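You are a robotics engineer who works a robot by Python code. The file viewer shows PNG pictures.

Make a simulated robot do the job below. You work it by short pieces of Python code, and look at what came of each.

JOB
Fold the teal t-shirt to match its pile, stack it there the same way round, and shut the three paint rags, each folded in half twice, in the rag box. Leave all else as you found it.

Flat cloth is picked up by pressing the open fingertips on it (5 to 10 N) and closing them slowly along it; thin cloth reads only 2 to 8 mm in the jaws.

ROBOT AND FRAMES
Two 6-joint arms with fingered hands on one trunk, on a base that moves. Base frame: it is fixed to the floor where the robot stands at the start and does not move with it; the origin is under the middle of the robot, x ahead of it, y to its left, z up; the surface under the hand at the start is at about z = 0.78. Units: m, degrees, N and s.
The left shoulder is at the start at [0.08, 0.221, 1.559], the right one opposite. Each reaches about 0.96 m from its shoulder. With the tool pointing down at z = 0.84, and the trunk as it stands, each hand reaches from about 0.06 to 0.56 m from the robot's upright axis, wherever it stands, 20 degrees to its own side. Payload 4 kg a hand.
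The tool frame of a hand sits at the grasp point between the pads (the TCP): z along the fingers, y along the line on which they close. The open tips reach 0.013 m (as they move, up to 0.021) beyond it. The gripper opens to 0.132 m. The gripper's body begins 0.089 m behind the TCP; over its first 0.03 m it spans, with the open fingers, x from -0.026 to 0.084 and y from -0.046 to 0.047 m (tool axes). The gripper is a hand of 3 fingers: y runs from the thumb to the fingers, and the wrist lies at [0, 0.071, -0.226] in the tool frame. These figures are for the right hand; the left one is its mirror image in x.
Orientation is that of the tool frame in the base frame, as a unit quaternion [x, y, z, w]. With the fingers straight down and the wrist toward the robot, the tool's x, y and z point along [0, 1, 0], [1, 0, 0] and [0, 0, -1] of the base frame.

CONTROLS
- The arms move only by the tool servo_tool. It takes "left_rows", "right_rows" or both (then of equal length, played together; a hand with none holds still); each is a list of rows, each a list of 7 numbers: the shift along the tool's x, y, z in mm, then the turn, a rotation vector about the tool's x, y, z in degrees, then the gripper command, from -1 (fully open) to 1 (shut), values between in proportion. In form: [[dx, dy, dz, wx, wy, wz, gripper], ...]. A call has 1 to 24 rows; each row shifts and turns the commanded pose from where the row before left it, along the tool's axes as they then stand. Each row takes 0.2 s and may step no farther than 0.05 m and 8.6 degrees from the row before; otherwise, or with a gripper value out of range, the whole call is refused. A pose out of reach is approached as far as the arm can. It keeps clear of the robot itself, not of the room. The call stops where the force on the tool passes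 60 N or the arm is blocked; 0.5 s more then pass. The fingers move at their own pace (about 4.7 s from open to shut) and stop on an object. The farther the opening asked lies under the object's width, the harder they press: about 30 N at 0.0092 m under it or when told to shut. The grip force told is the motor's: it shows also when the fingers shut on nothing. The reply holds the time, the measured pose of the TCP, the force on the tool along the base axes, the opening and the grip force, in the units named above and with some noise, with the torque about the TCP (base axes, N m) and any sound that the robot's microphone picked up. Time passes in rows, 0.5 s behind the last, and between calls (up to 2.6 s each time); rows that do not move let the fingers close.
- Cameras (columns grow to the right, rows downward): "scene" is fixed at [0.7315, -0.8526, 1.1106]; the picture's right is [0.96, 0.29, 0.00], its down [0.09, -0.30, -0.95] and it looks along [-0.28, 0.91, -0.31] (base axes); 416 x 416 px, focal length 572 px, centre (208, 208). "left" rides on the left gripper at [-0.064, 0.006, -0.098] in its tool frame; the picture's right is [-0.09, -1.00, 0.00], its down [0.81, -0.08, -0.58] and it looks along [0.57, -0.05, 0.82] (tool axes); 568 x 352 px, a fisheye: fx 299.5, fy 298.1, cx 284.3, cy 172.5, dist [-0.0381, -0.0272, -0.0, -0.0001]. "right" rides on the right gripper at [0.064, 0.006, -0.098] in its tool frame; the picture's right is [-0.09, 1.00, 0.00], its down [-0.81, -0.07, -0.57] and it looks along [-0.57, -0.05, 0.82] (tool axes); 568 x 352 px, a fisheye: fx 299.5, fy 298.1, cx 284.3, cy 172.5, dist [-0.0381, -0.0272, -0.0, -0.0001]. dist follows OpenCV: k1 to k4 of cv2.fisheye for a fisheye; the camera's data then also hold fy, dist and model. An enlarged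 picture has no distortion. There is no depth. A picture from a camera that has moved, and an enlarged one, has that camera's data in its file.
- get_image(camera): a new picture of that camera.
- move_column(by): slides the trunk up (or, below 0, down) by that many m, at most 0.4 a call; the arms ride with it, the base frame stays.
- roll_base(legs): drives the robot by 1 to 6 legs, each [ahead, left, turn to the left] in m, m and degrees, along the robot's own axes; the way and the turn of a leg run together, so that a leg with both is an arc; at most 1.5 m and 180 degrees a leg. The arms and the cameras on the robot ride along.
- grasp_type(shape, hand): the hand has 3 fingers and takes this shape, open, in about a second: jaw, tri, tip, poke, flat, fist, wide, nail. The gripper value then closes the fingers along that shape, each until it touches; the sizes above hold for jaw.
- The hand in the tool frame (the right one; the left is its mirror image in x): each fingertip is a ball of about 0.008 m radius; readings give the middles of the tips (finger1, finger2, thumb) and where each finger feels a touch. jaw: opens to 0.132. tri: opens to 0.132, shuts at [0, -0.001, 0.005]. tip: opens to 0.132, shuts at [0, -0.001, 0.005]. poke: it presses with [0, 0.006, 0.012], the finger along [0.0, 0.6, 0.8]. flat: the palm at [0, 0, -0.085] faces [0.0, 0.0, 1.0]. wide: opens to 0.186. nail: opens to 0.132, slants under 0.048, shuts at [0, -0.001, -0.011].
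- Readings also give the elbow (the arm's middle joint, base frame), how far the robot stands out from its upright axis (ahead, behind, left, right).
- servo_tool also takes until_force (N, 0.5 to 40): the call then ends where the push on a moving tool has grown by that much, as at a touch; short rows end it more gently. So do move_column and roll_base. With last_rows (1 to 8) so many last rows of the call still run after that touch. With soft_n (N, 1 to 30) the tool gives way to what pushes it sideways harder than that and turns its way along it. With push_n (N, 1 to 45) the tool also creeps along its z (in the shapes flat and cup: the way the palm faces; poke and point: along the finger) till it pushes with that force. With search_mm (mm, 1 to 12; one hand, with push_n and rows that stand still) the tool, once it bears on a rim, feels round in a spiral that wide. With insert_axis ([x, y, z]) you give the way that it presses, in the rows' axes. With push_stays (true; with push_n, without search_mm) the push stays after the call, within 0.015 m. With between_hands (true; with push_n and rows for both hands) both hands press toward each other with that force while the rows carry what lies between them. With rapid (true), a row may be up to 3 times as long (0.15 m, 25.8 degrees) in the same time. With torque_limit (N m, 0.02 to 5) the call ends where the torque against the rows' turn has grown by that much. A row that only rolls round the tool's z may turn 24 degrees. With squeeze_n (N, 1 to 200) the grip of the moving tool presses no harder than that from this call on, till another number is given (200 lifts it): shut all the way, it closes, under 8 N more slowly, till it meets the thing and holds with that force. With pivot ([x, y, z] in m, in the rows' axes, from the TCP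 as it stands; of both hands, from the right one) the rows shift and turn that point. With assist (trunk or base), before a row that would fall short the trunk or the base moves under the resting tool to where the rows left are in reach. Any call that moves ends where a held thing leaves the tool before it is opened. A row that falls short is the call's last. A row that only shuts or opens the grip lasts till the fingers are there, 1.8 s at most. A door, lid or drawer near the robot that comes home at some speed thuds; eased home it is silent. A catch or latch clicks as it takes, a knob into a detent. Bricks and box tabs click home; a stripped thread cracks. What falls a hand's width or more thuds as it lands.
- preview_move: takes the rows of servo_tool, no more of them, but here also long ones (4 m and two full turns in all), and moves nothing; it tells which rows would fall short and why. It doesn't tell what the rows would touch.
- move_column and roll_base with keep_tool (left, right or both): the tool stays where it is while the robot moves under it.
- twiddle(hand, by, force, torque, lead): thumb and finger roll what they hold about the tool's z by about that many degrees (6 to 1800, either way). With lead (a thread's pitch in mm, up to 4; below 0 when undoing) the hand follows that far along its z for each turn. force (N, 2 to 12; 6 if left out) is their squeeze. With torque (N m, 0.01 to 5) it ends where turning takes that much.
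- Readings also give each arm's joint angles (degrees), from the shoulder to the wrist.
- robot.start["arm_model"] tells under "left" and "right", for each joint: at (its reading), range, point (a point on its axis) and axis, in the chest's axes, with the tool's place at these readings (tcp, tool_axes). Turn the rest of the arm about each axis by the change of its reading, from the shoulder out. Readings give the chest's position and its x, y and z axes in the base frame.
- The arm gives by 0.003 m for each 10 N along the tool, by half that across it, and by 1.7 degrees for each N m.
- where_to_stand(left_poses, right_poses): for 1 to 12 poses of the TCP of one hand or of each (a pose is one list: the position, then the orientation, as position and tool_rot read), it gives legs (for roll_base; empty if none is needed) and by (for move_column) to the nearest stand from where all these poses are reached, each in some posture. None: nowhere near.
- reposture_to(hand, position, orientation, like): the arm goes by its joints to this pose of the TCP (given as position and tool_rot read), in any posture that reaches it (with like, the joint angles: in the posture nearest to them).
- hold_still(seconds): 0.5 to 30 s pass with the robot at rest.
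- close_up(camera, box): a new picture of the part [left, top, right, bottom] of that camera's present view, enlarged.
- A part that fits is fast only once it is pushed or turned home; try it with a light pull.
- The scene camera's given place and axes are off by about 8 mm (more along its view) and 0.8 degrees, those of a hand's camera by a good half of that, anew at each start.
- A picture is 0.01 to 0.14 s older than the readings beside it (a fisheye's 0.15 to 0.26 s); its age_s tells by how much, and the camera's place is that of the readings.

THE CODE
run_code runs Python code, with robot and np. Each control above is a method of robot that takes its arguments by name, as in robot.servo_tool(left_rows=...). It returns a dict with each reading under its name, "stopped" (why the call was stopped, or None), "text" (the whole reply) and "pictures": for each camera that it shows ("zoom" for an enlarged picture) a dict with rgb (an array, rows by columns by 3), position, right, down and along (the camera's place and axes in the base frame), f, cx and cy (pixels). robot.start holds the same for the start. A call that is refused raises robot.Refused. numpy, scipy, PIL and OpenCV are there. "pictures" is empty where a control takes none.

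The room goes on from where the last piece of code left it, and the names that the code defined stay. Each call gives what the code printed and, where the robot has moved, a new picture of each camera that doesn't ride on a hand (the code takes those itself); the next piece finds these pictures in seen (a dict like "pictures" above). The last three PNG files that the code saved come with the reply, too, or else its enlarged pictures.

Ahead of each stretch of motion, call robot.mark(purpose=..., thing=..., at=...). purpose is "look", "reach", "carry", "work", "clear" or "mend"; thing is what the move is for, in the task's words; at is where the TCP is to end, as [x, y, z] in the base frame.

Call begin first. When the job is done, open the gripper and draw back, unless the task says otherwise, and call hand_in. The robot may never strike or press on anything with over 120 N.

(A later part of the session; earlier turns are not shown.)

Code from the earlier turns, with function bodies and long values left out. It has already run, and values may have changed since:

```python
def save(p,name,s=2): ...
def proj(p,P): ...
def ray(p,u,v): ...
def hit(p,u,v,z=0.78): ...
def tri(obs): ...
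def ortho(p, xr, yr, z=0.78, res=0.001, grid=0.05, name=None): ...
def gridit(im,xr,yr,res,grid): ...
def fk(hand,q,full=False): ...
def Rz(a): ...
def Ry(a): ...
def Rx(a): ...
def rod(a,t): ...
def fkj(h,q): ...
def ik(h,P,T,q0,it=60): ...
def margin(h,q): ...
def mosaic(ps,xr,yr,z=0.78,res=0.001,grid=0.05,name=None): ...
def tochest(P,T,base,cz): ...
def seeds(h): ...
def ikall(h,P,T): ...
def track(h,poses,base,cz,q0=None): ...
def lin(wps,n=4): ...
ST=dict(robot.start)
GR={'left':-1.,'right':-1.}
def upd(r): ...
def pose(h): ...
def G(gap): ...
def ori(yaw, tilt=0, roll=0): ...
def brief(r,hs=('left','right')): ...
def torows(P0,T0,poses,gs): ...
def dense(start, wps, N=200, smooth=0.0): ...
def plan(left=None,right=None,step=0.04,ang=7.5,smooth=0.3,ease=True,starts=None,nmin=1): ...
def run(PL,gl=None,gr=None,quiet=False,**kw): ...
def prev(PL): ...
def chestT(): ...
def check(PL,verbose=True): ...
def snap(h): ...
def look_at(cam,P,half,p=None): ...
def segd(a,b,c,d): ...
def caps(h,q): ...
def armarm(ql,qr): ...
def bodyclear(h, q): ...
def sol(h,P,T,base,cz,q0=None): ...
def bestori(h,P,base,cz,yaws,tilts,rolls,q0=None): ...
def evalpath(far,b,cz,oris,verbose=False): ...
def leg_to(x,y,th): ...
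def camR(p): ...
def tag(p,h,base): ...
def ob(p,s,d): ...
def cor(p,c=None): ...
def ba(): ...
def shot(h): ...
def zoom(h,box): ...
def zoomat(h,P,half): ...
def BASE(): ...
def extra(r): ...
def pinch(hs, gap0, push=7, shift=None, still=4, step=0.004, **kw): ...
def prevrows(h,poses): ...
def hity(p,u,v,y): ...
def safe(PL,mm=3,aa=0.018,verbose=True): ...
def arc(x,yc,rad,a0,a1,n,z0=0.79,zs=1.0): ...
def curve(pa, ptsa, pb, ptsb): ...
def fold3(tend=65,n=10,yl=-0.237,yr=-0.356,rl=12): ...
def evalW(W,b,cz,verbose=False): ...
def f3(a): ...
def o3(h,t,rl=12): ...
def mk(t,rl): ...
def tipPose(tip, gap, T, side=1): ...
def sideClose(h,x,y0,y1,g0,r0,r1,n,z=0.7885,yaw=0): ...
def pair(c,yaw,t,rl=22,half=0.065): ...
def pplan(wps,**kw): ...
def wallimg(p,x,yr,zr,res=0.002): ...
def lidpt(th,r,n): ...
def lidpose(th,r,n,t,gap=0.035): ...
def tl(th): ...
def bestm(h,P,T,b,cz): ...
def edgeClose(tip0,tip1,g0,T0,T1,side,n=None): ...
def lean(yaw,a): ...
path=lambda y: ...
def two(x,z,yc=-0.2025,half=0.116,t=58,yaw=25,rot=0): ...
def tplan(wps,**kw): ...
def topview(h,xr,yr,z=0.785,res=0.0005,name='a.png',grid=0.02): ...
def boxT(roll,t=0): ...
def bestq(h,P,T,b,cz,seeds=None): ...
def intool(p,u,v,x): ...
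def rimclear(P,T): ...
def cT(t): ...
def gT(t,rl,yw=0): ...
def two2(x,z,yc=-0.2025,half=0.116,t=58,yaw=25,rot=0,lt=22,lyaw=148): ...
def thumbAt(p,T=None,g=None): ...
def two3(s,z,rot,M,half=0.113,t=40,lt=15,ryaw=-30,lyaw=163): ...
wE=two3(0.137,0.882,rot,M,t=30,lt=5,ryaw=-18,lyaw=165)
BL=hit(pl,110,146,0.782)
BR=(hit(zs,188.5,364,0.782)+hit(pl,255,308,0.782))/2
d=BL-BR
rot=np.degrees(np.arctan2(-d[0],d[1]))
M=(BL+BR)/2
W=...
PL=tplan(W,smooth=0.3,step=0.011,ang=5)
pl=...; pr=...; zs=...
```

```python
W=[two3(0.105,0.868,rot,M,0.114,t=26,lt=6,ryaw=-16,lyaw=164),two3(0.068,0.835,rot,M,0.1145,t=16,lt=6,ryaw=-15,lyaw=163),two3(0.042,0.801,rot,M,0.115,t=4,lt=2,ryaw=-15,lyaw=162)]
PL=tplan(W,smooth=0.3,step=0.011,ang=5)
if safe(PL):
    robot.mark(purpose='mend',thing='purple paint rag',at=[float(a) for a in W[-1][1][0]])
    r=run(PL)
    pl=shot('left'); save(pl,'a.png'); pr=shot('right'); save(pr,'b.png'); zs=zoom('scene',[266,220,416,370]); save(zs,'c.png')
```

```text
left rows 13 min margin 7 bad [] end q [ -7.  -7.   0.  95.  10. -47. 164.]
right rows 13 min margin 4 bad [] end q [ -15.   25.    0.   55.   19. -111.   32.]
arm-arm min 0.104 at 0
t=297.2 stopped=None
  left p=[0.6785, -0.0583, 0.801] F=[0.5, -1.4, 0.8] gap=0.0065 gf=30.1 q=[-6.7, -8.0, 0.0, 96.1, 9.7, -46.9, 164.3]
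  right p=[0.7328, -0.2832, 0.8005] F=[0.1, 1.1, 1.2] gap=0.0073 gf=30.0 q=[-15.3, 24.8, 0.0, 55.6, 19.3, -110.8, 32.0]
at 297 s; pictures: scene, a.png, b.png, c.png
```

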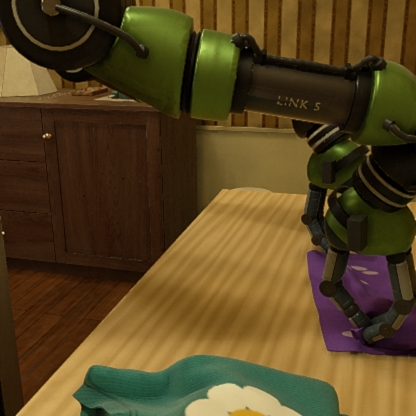

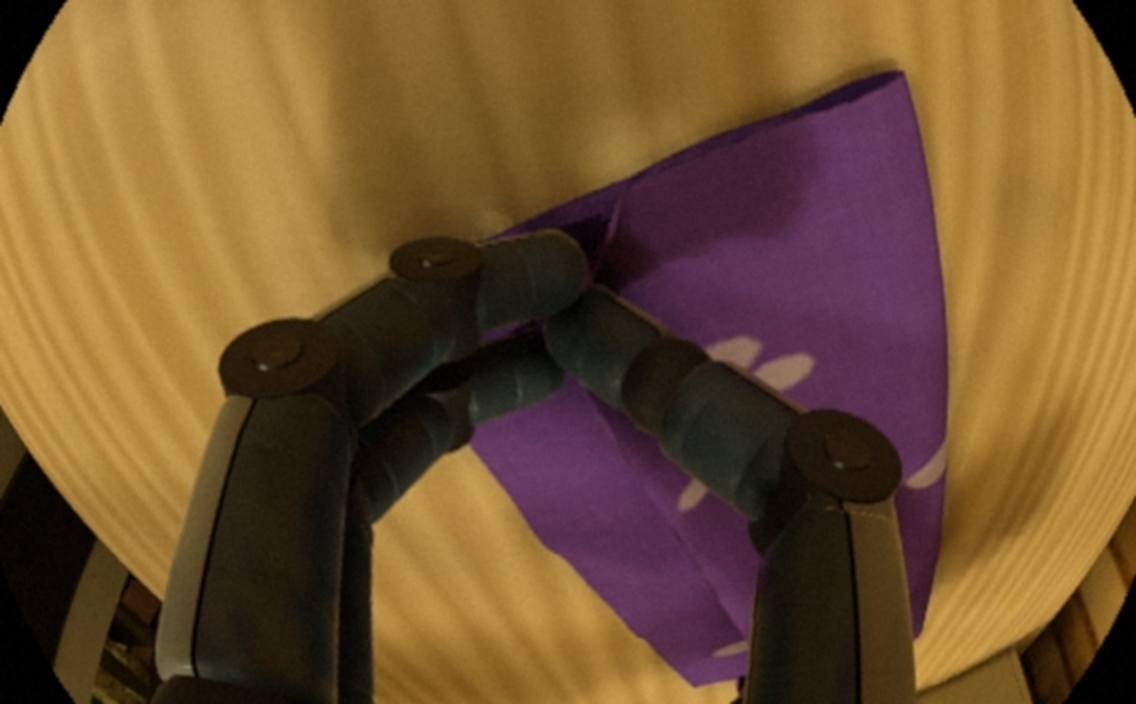

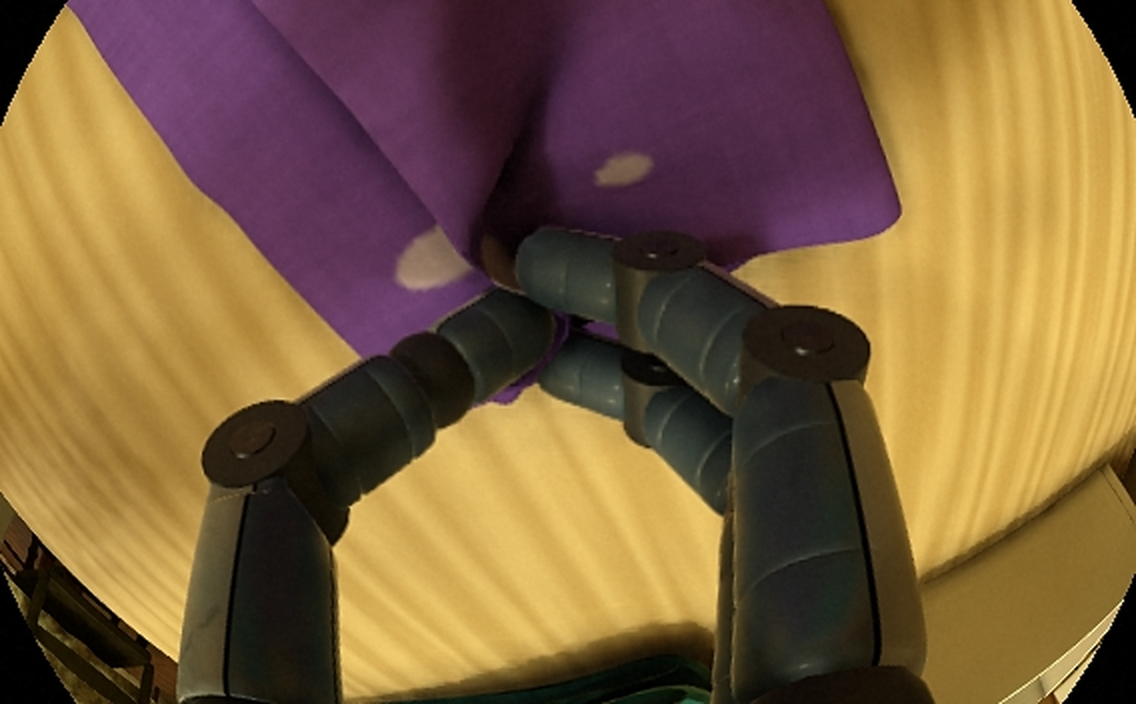

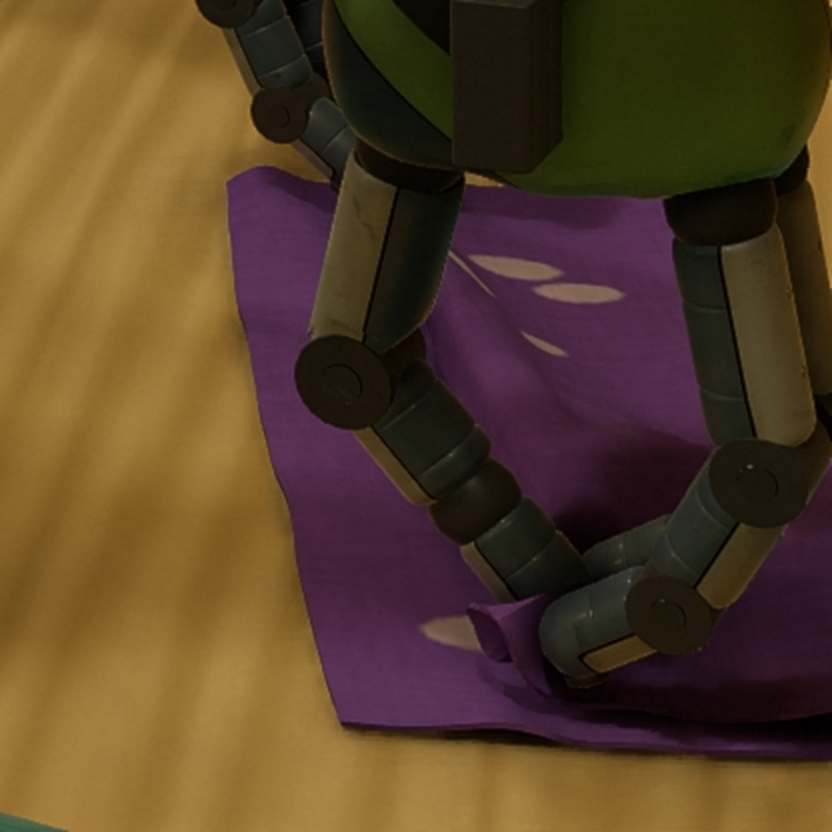

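```python
fl=hit(pl,451.5,36,0.787); fr=hit(pr,450,105,0.787); BL=hit(zs,113.5,91,0.782); BR=hit(zs,171,361,0.782); ub=Rz(rot)@np.array([1,0,0.])
print(fl,fr,BL,BR,'bottom',(fl-BL)@ub,(fr-BR)@ub,'fold to TCP',(fl-pose('left')[0])@ub,(fr-pose('right')[0])@ub)
save(zoom('right',[100,0,300,200]),'a.png'); save(zoom('left',[230,150,400,350]),'b.png')
```

```text
[ 0.7587 -0.0196  0.787 ] [ 0.8232 -0.2945  0.787 ] [ 0.6363 -0.0545  0.782 ] [ 0.6946 -0.3147  0.782 ] bottom 0.1271496841673674 0.12978430767243132 fold to TCP 0.08695268246753785 0.08529775670576019
at 297 s; pictures: a.png, b.png
```

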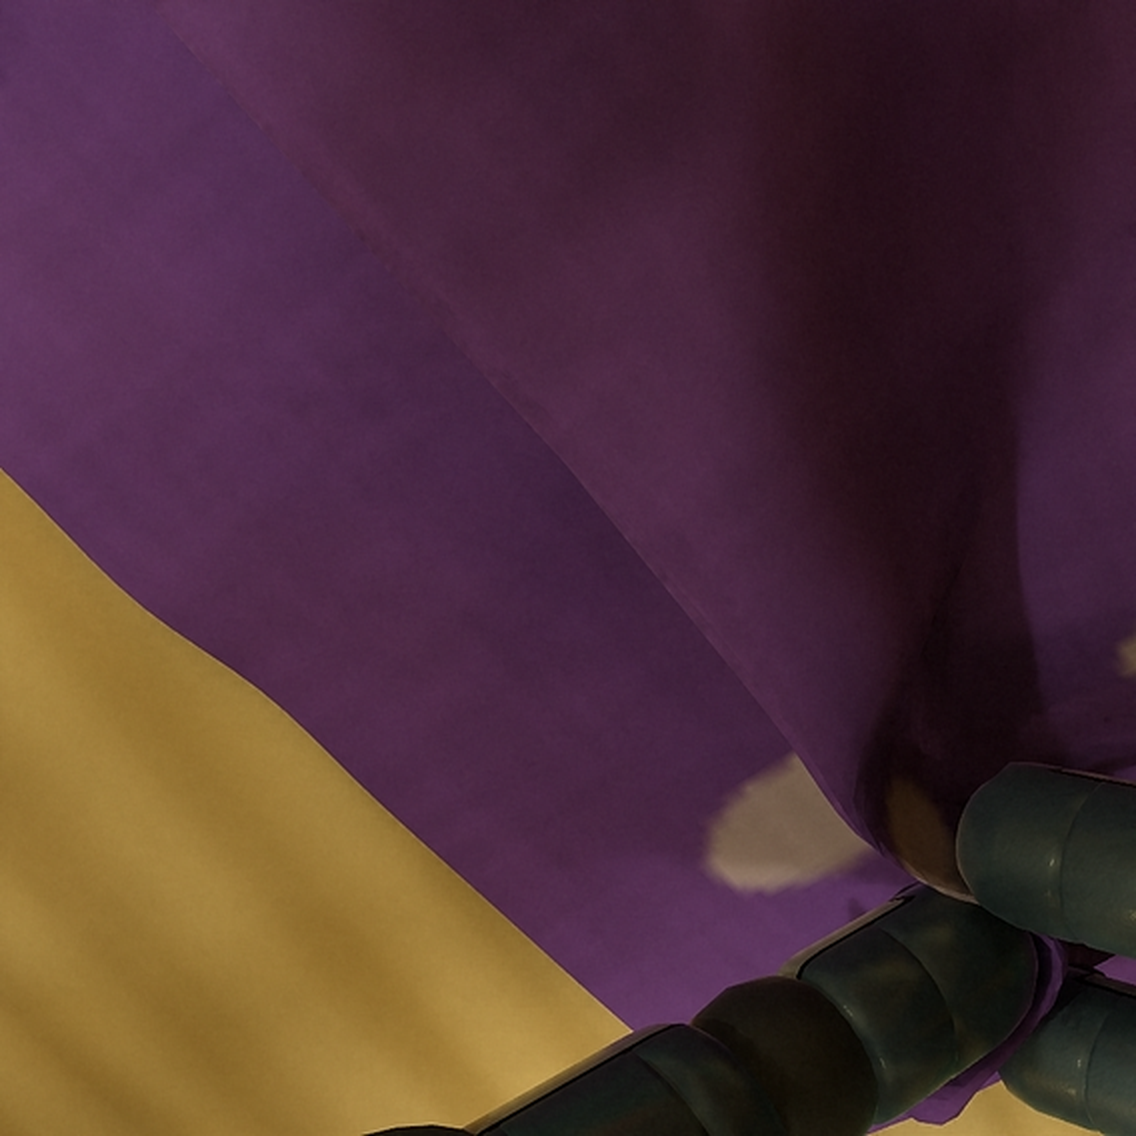

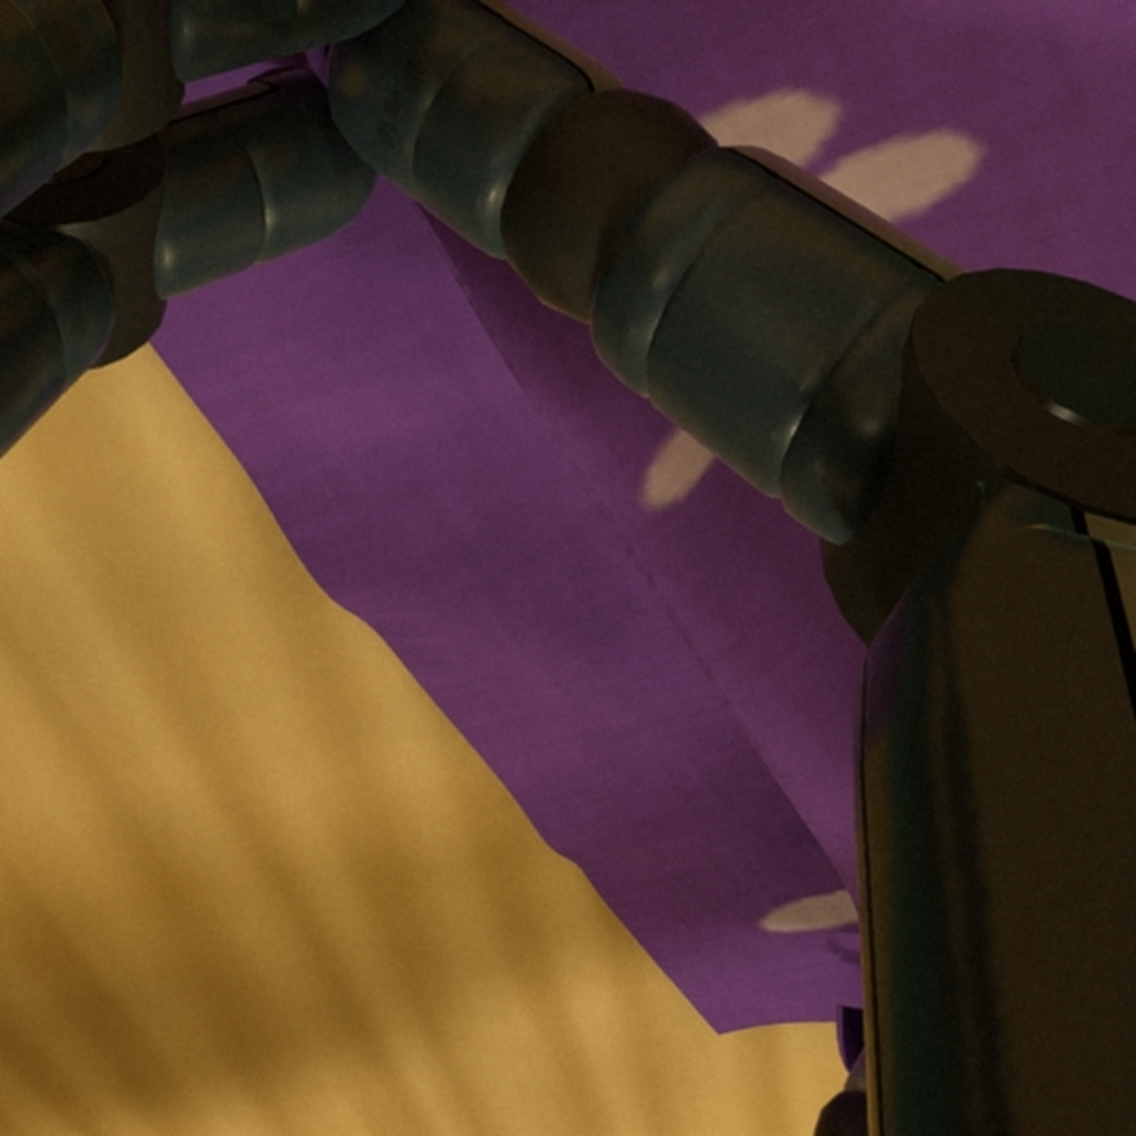

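```python
def smoothOpen(sides,g1=0.028,push=3,n=6,still=3):
    rows={}
    for h,s in sides.items():   # s: +1 if the fingers stay, -1 if the thumb stays, 0 both move
        d=-s*(g1/2+0.002)*1000/n
        rows[h+'_rows']=[[0,0,0,0,0,0,1.0]]*still+[[0,0,0,0,0,0,G(0.004)]]+[[0,float(d),0,0,0,0,G(0.004+(g1-0.004)*(k+1)/n)] for k in range(n)]+[[0,0,0,0,0,0,G(g1)]]*2
        GR[h]=G(g1)
    r=upd(robot.servo_tool(**rows,push_n=push)); brief(r,list(sides)); extra(r); return r
robot.mark(purpose='clear',thing='purple paint rag',at=[0.72,-0.28,0.84])
r=smoothOpen({'left':-1,'right':1})
(Pl,Tl),(Pr,Tr)=pose('left'),pose('right')
PL,_=plan(left=[(Pl+[0,0,0.045],Tl)],right=[(Pr+[0,0,0.045],Ry(-10)@Tr)],step=0.012)
if safe(PL):
    r=run(PL)
    pl=shot('left'); save(pl,'a.png'); pr=shot('right'); save(pr,'b.png'); zs=zoom('scene',[266,220,416,370]); save(zs,'c.png')
```

```text
t=303.1 stopped=None
  left p=[0.6629, -0.0535, 0.7991] F=[0.2, -0.1, 0.2] gap=0.0268 gf=0.1 q=[-6.2, -10.3, 0.0, 97.9, 10.2, -46.5, 163.4]
  right p=[0.7164, -0.2795, 0.7977] F=[-0.5, -0.2, 3.4] gap=0.0285 gf=0.0 q=[-16.2, 22.1, 0.0, 59.3, 19.9, -111.4, 33.3]
  >> ['stops so far: 1']
left rows 5 min margin 7 bad [] end q [ -6. -10.   0. 105.   9. -54. 165.]
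right rows 5 min margin 2 bad [] end q [ -17.   14.    0.   79.   18. -113.   35.]
arm-arm min 0.112 at 4
NOT SAFE ['every row is in reach'] [0.115 0.114 0.113 0.112 0.112]
at 303 s; pictures: scene
```

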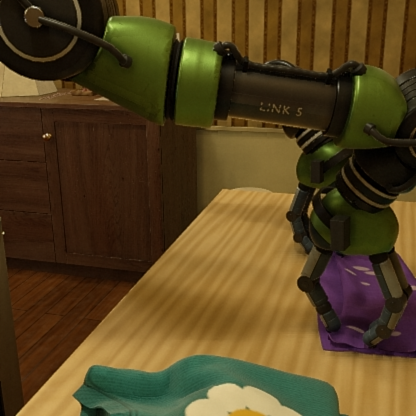

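```python
PL,_=plan(left=[(Pl+[0,0,0.05],Rz(-4)@Tl)],right=[(Pr+[0,0,0.05],Rz(-6)@Ry(-14)@Tr)],step=0.012)
if safe(PL):
    r=run(PL)
    pl=shot('left'); save(pl,'a.png'); pr=shot('right'); save(pr,'b.png'); zs=zoom('scene',[266,220,416,370]); save(zs,'c.png')
```

```text
left rows 6 min margin 9 bad [] end q [ -5. -10.   0. 106.  13. -56. 159.]
right rows 6 min margin 4 bad [] end q [ -18.   11.    0.   84.   18. -109.   42.]
arm-arm min 0.107 at 5
t=304.7 stopped=None
  left p=[0.663, -0.0535, 0.8488] F=[0.1, 0.0, -0.5] gap=0.0268 gf=0.0 q=[-5.1, -10.7, 0.0, 106.6, 13.1, -55.7, 159.2]
  right p=[0.7164, -0.2792, 0.8475] F=[0.3, -1.2, 0.3] gap=0.0271 gf=0.1 q=[-18.5, 11.0, 0.0, 84.4, 18.2, -109.5, 42.1]
at 305 s; pictures: scene, a.png, b.png, c.png
```

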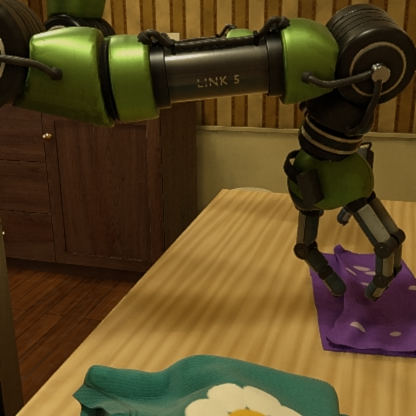

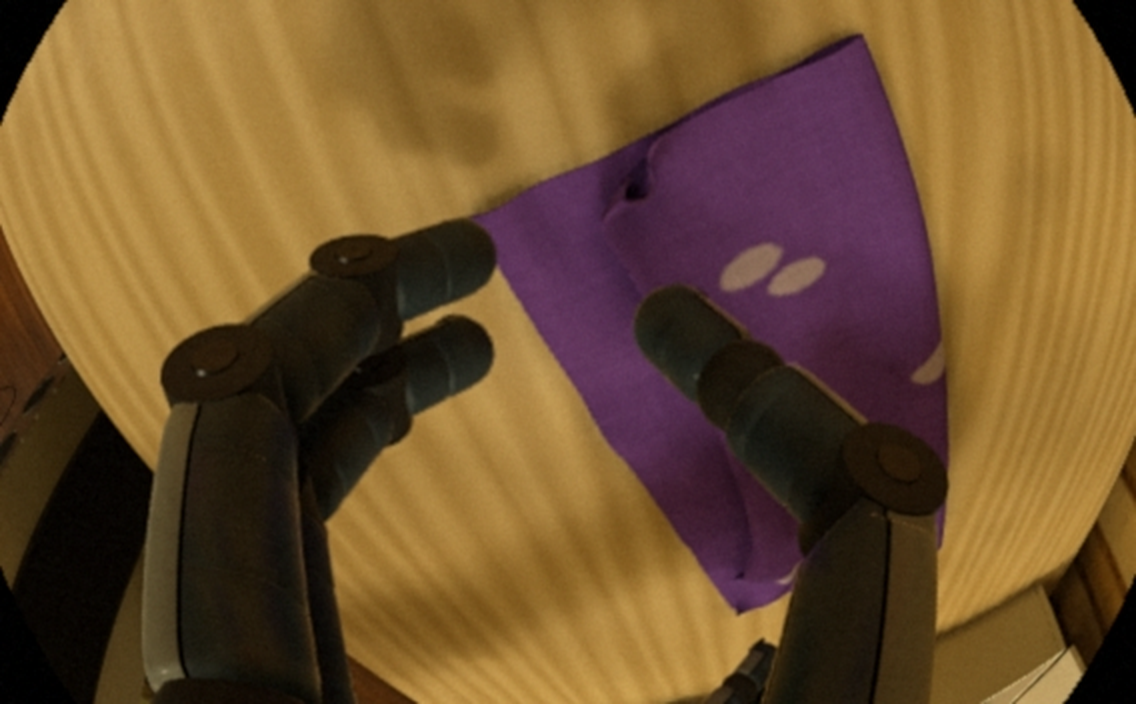

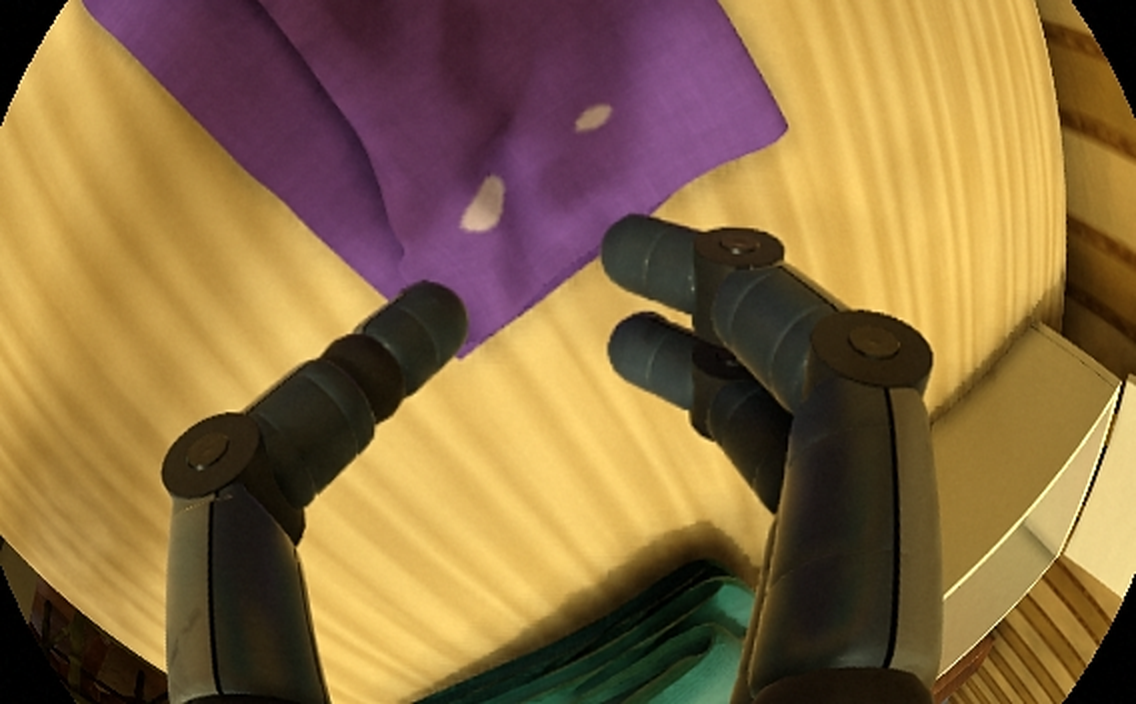

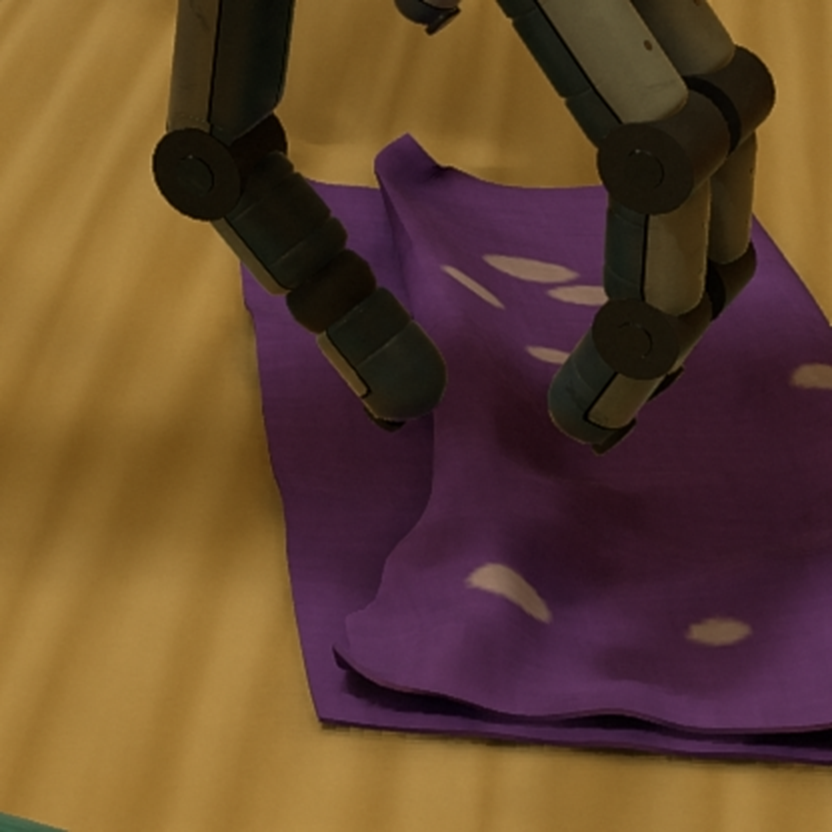

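```python
z1=zoom('left',[270,45,370,145]); save(z1,'a.png'); z2=zoom('scene',[315,236,365,286]); save(z2,'b.png'); z3=zoom('right',[70,0,260,180]); save(z3,'c.png')
```

```text
at 305 s; pictures: a.png, b.png, c.png
```

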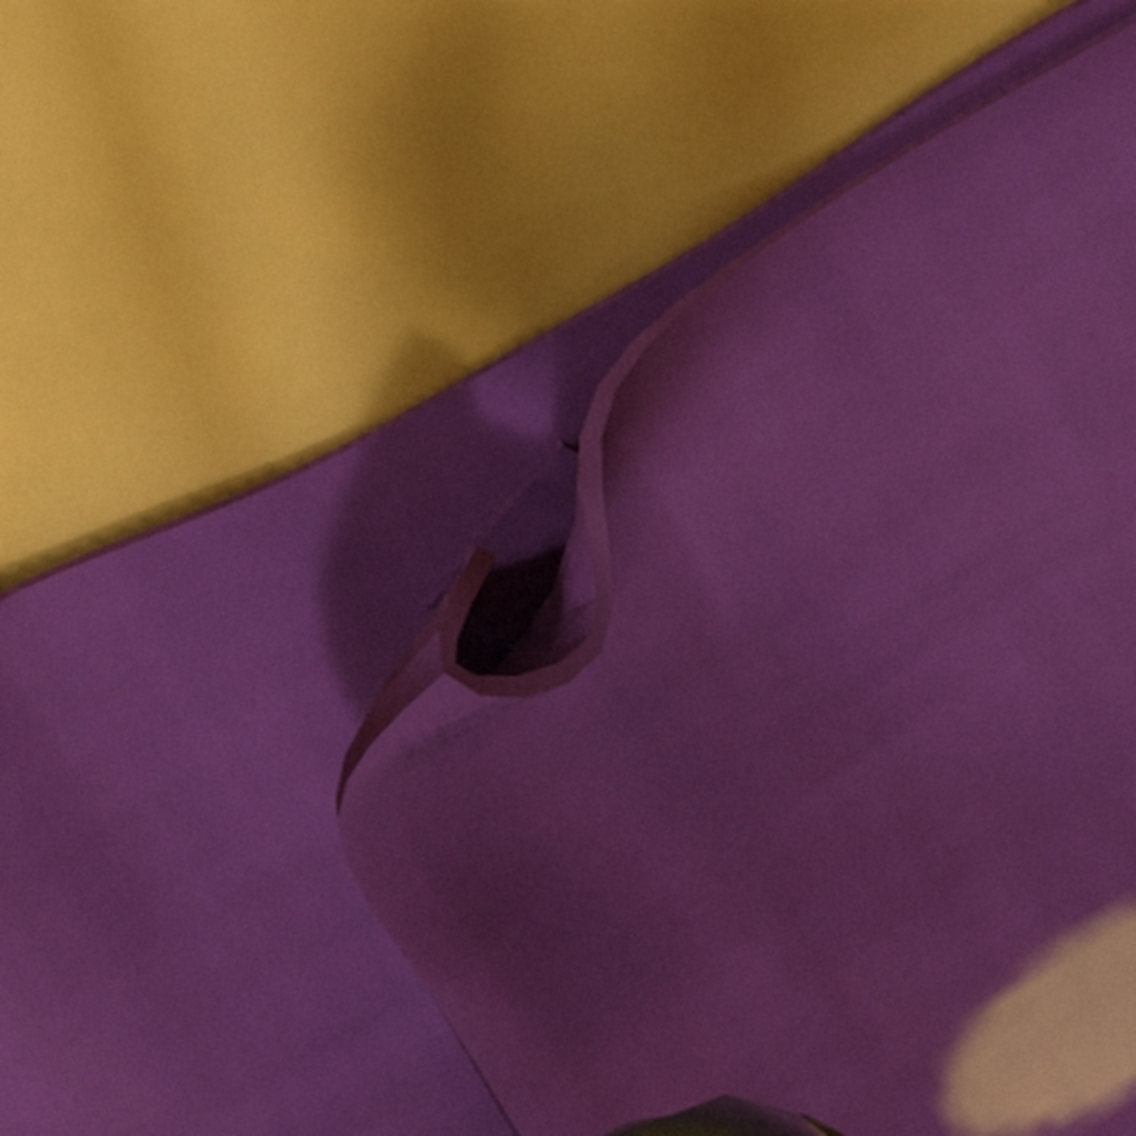

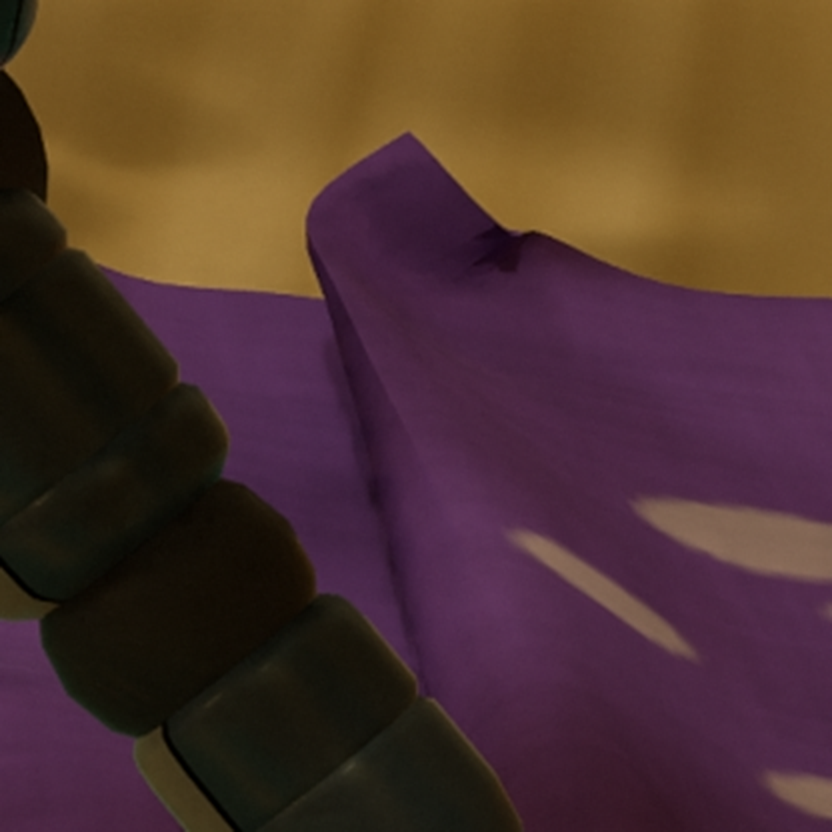

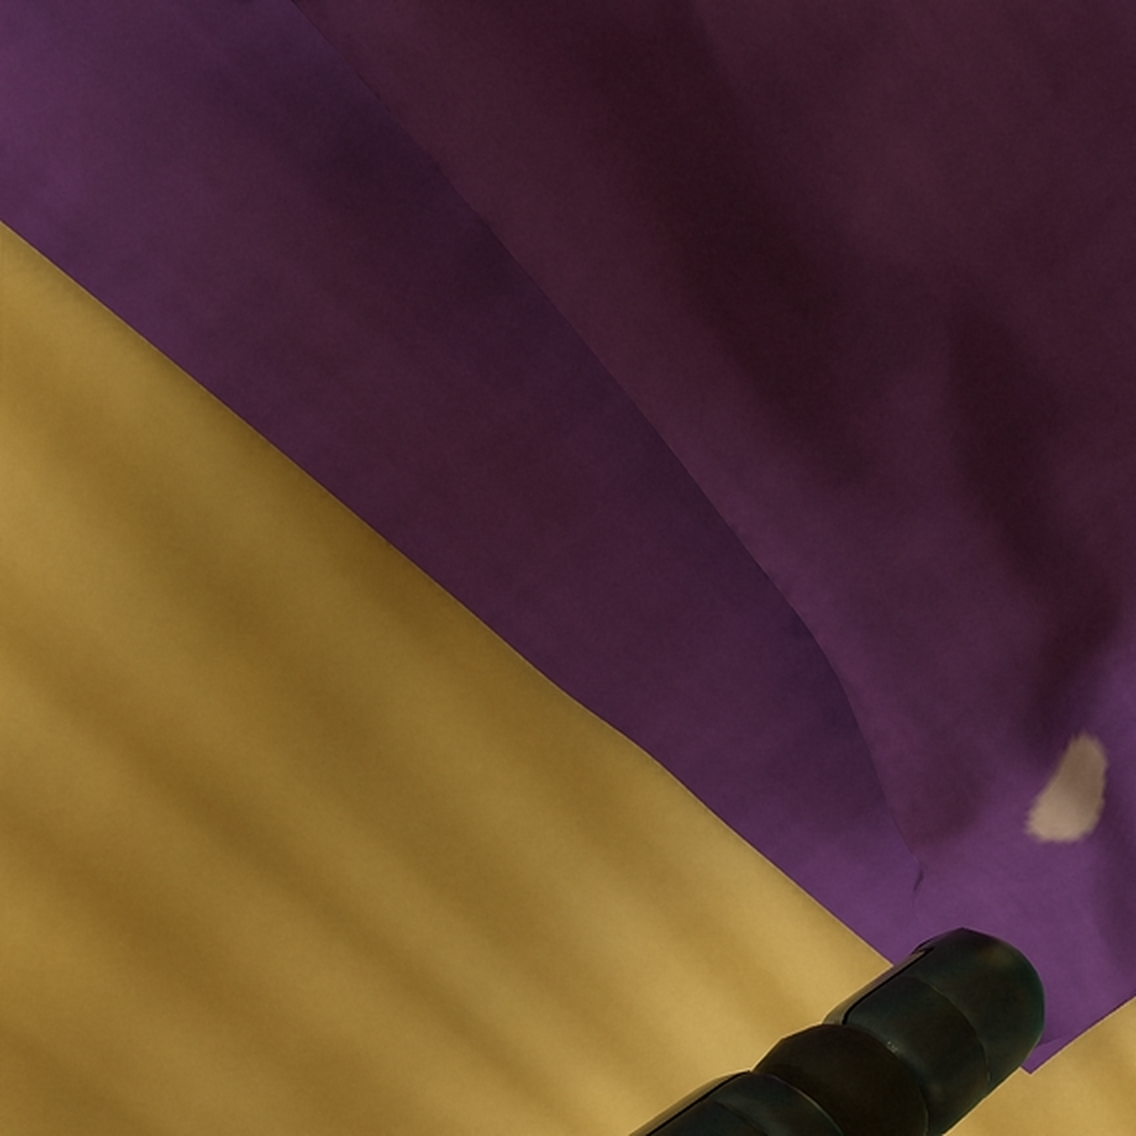

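```python
print('top',tri([(z2,204.5,66),(z1,260,345)]))
print('shoulder',tri([(z2,154,112),(z1,170,405)]))
print('ridge line'); _=curve(z1,[(172,425),(195,470),(225,520),(258,565)],z2,[(154,112),(160,140),(175,185),(188,250),(200,300),(212,350)])
print('corner',hit(z1,281,220,0.784),'foot',hit(z1,215,302,0.784),'far foot',hit(z1,345,150,0.785))
print('mid',[hit(z3,u/2,v/2,0.79).round(3) for u,v in [(295,2),(560,320),(830,665),(915,880)]],'bottom edge',[hit(z3,u/2,v/2,0.782).round(3) for u,v in [(2,222),(530,660),(890,965)]])
P0,T0=pose('left'); print([(P0+T0@np.array(t)).round(3) for t in ST['left_fingertips']])
```

```text
top (array([ 0.6833, -0.0515,  0.8   ]), [0.00046816523187839223, 0.000468165231878244])
shoulder (array([ 0.674 , -0.0581,  0.7931]), [0.001030379306937946, 0.0010303793069377848])
ridge line
[ 0.6739 -0.06    0.7939] 0.0013
[ 0.6747 -0.0651  0.7959] 0.0009
[ 0.6758 -0.071   0.7982] 0.0002
[ 0.6778 -0.0787  0.7967] 0.0
corner [ 0.6897 -0.045   0.784 ] foot [ 0.6807 -0.0518  0.784 ] far foot [ 0.6977 -0.0395  0.785 ]
mid [array([ 0.698, -0.164,  0.79 ]), array([ 0.701, -0.194,  0.79 ]), array([ 0.703, -0.239,  0.79 ]), array([ 0.695, -0.27 ,  0.79 ])] bottom edge [array([ 0.659, -0.163,  0.782]), array([ 0.67 , -0.22 ,  0.782]), array([ 0.682, -0.282,  0.782])]
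[array([ 0.647, -0.035,  0.843]), array([ 0.639, -0.056,  0.842]), array([ 0.685, -0.062,  0.845])]
at 305 s; pictures: none, as the robot has not moved
```

```python
TL2=ori(162,0)
PL,_=plan(left=[(np.array([0.682,-0.061,0.825]),TL2),(np.array([0.683,-0.062,0.7995]),TL2)],step=0.014,smooth=0.2)
N=len(PL['left']); cl=[PL['left'][-1]]*7
full={'left':PL['left']+cl}; g=[G(0.027)]*N+[G(0.021),G(0.015),G(0.009),G(0.003),1,1,1]
if safe(full):
    robot.mark(purpose='mend',thing='purple paint rag',at=[0.683,-0.062,0.80])
    r=run(full,gl=g); print(ST['left_fingertips'])
    PL,_=plan(left=[(np.array([0.693,-0.065,0.833]),TL2),(np.array([0.718,-0.071,0.858]),ori(161,2))],step=0.012)
    if safe(PL):
        robot.mark(purpose='mend',thing='purple paint rag',at=[0.718,-0.071,0.858])
        r=run(PL)
        pl=shot('left'); save(pl,'a.png'); pr=shot('right'); save(pr,'b.png'); zs=zoom('scene',[286,190,416,370]); save(zs,'c.png')
```

```text
left rows 13 min margin 6 bad [] end q [ -7.  -5.   0.  94.   9. -49. 165.]
arm-arm min 0.098 at 2
t=308.5 stopped=None
  left p=[0.6837, -0.0624, 0.7997] F=[0.1, 0.3, 0.2] gap=0.0078 gf=30.0 q=[-7.0, -6.0, 0.0, 94.3, 9.7, -49.0, 165.0]
[[-0.0122, 0.005, 0.0018], [0.012, 0.0071, 0.0029], [0.0002, -0.0038, -0.0003]]
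left rows 7 min margin 5 bad [] end q [ -8.  -2.   0.  99.   8. -56. 166.]
arm-arm min 0.091 at 6
t=310.5 stopped=None
  left p=[0.7177, -0.0715, 0.8587] F=[0.6, -0.1, 0.3] gap=0.0076 gf=30.1 q=[-7.8, -2.3, 0.0, 100.0, 8.6, -56.3, 166.2]
at 311 s; pictures: scene, a.png, b.png, c.png
```

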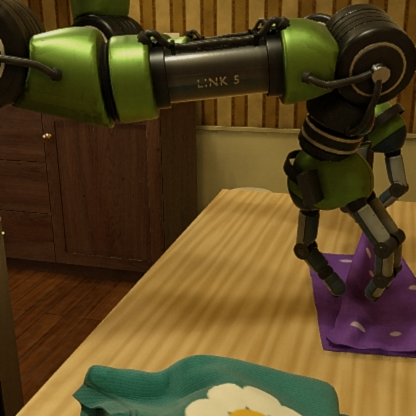

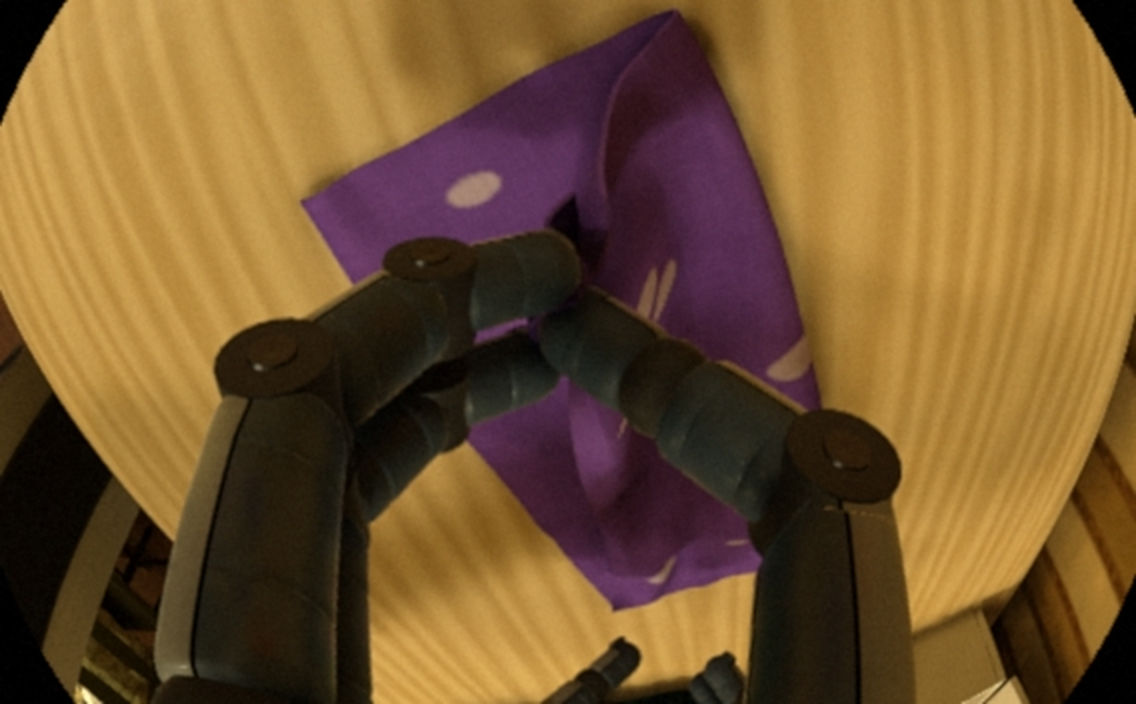

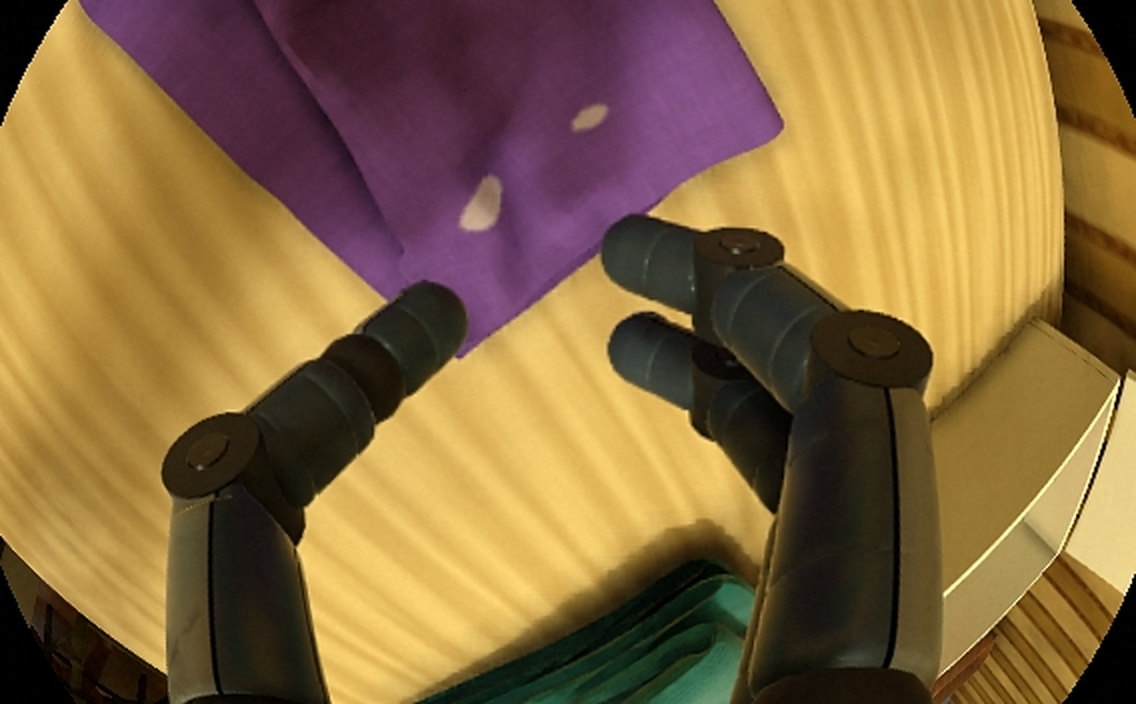

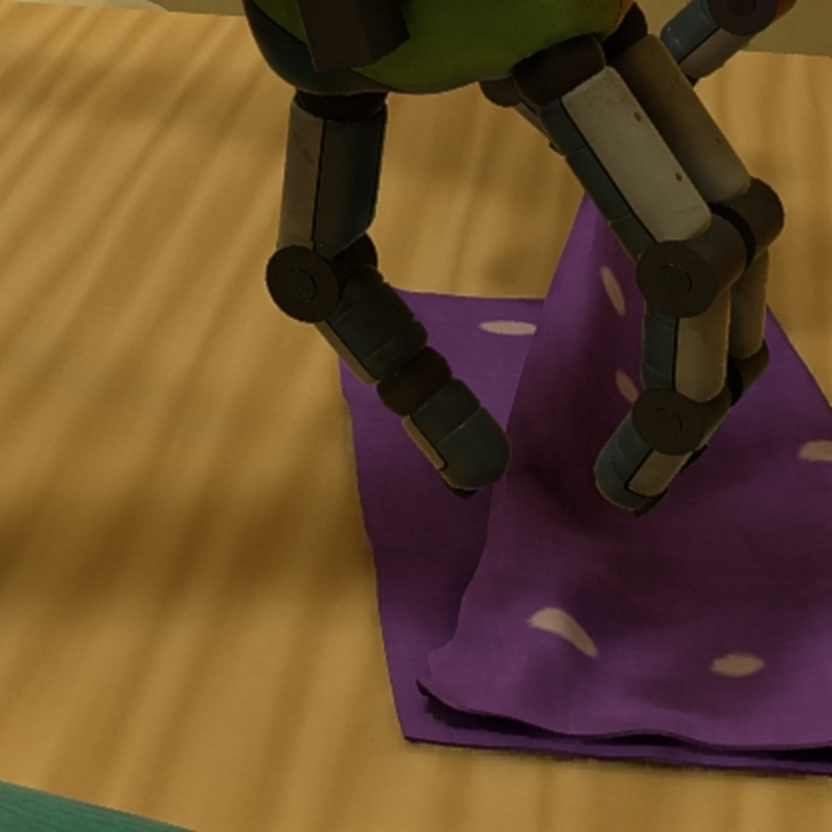

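```python
z1=zoom('left',[235,175,375,315]); save(z1,'a.png'); z2=zoom('right',[90,0,230,150]); save(z2,'b.png'); z3=zoom('scene',[310,285,375,360]); save(z3,'c.png')
```

```text
at 311 s; pictures: a.png, b.png, c.png
```

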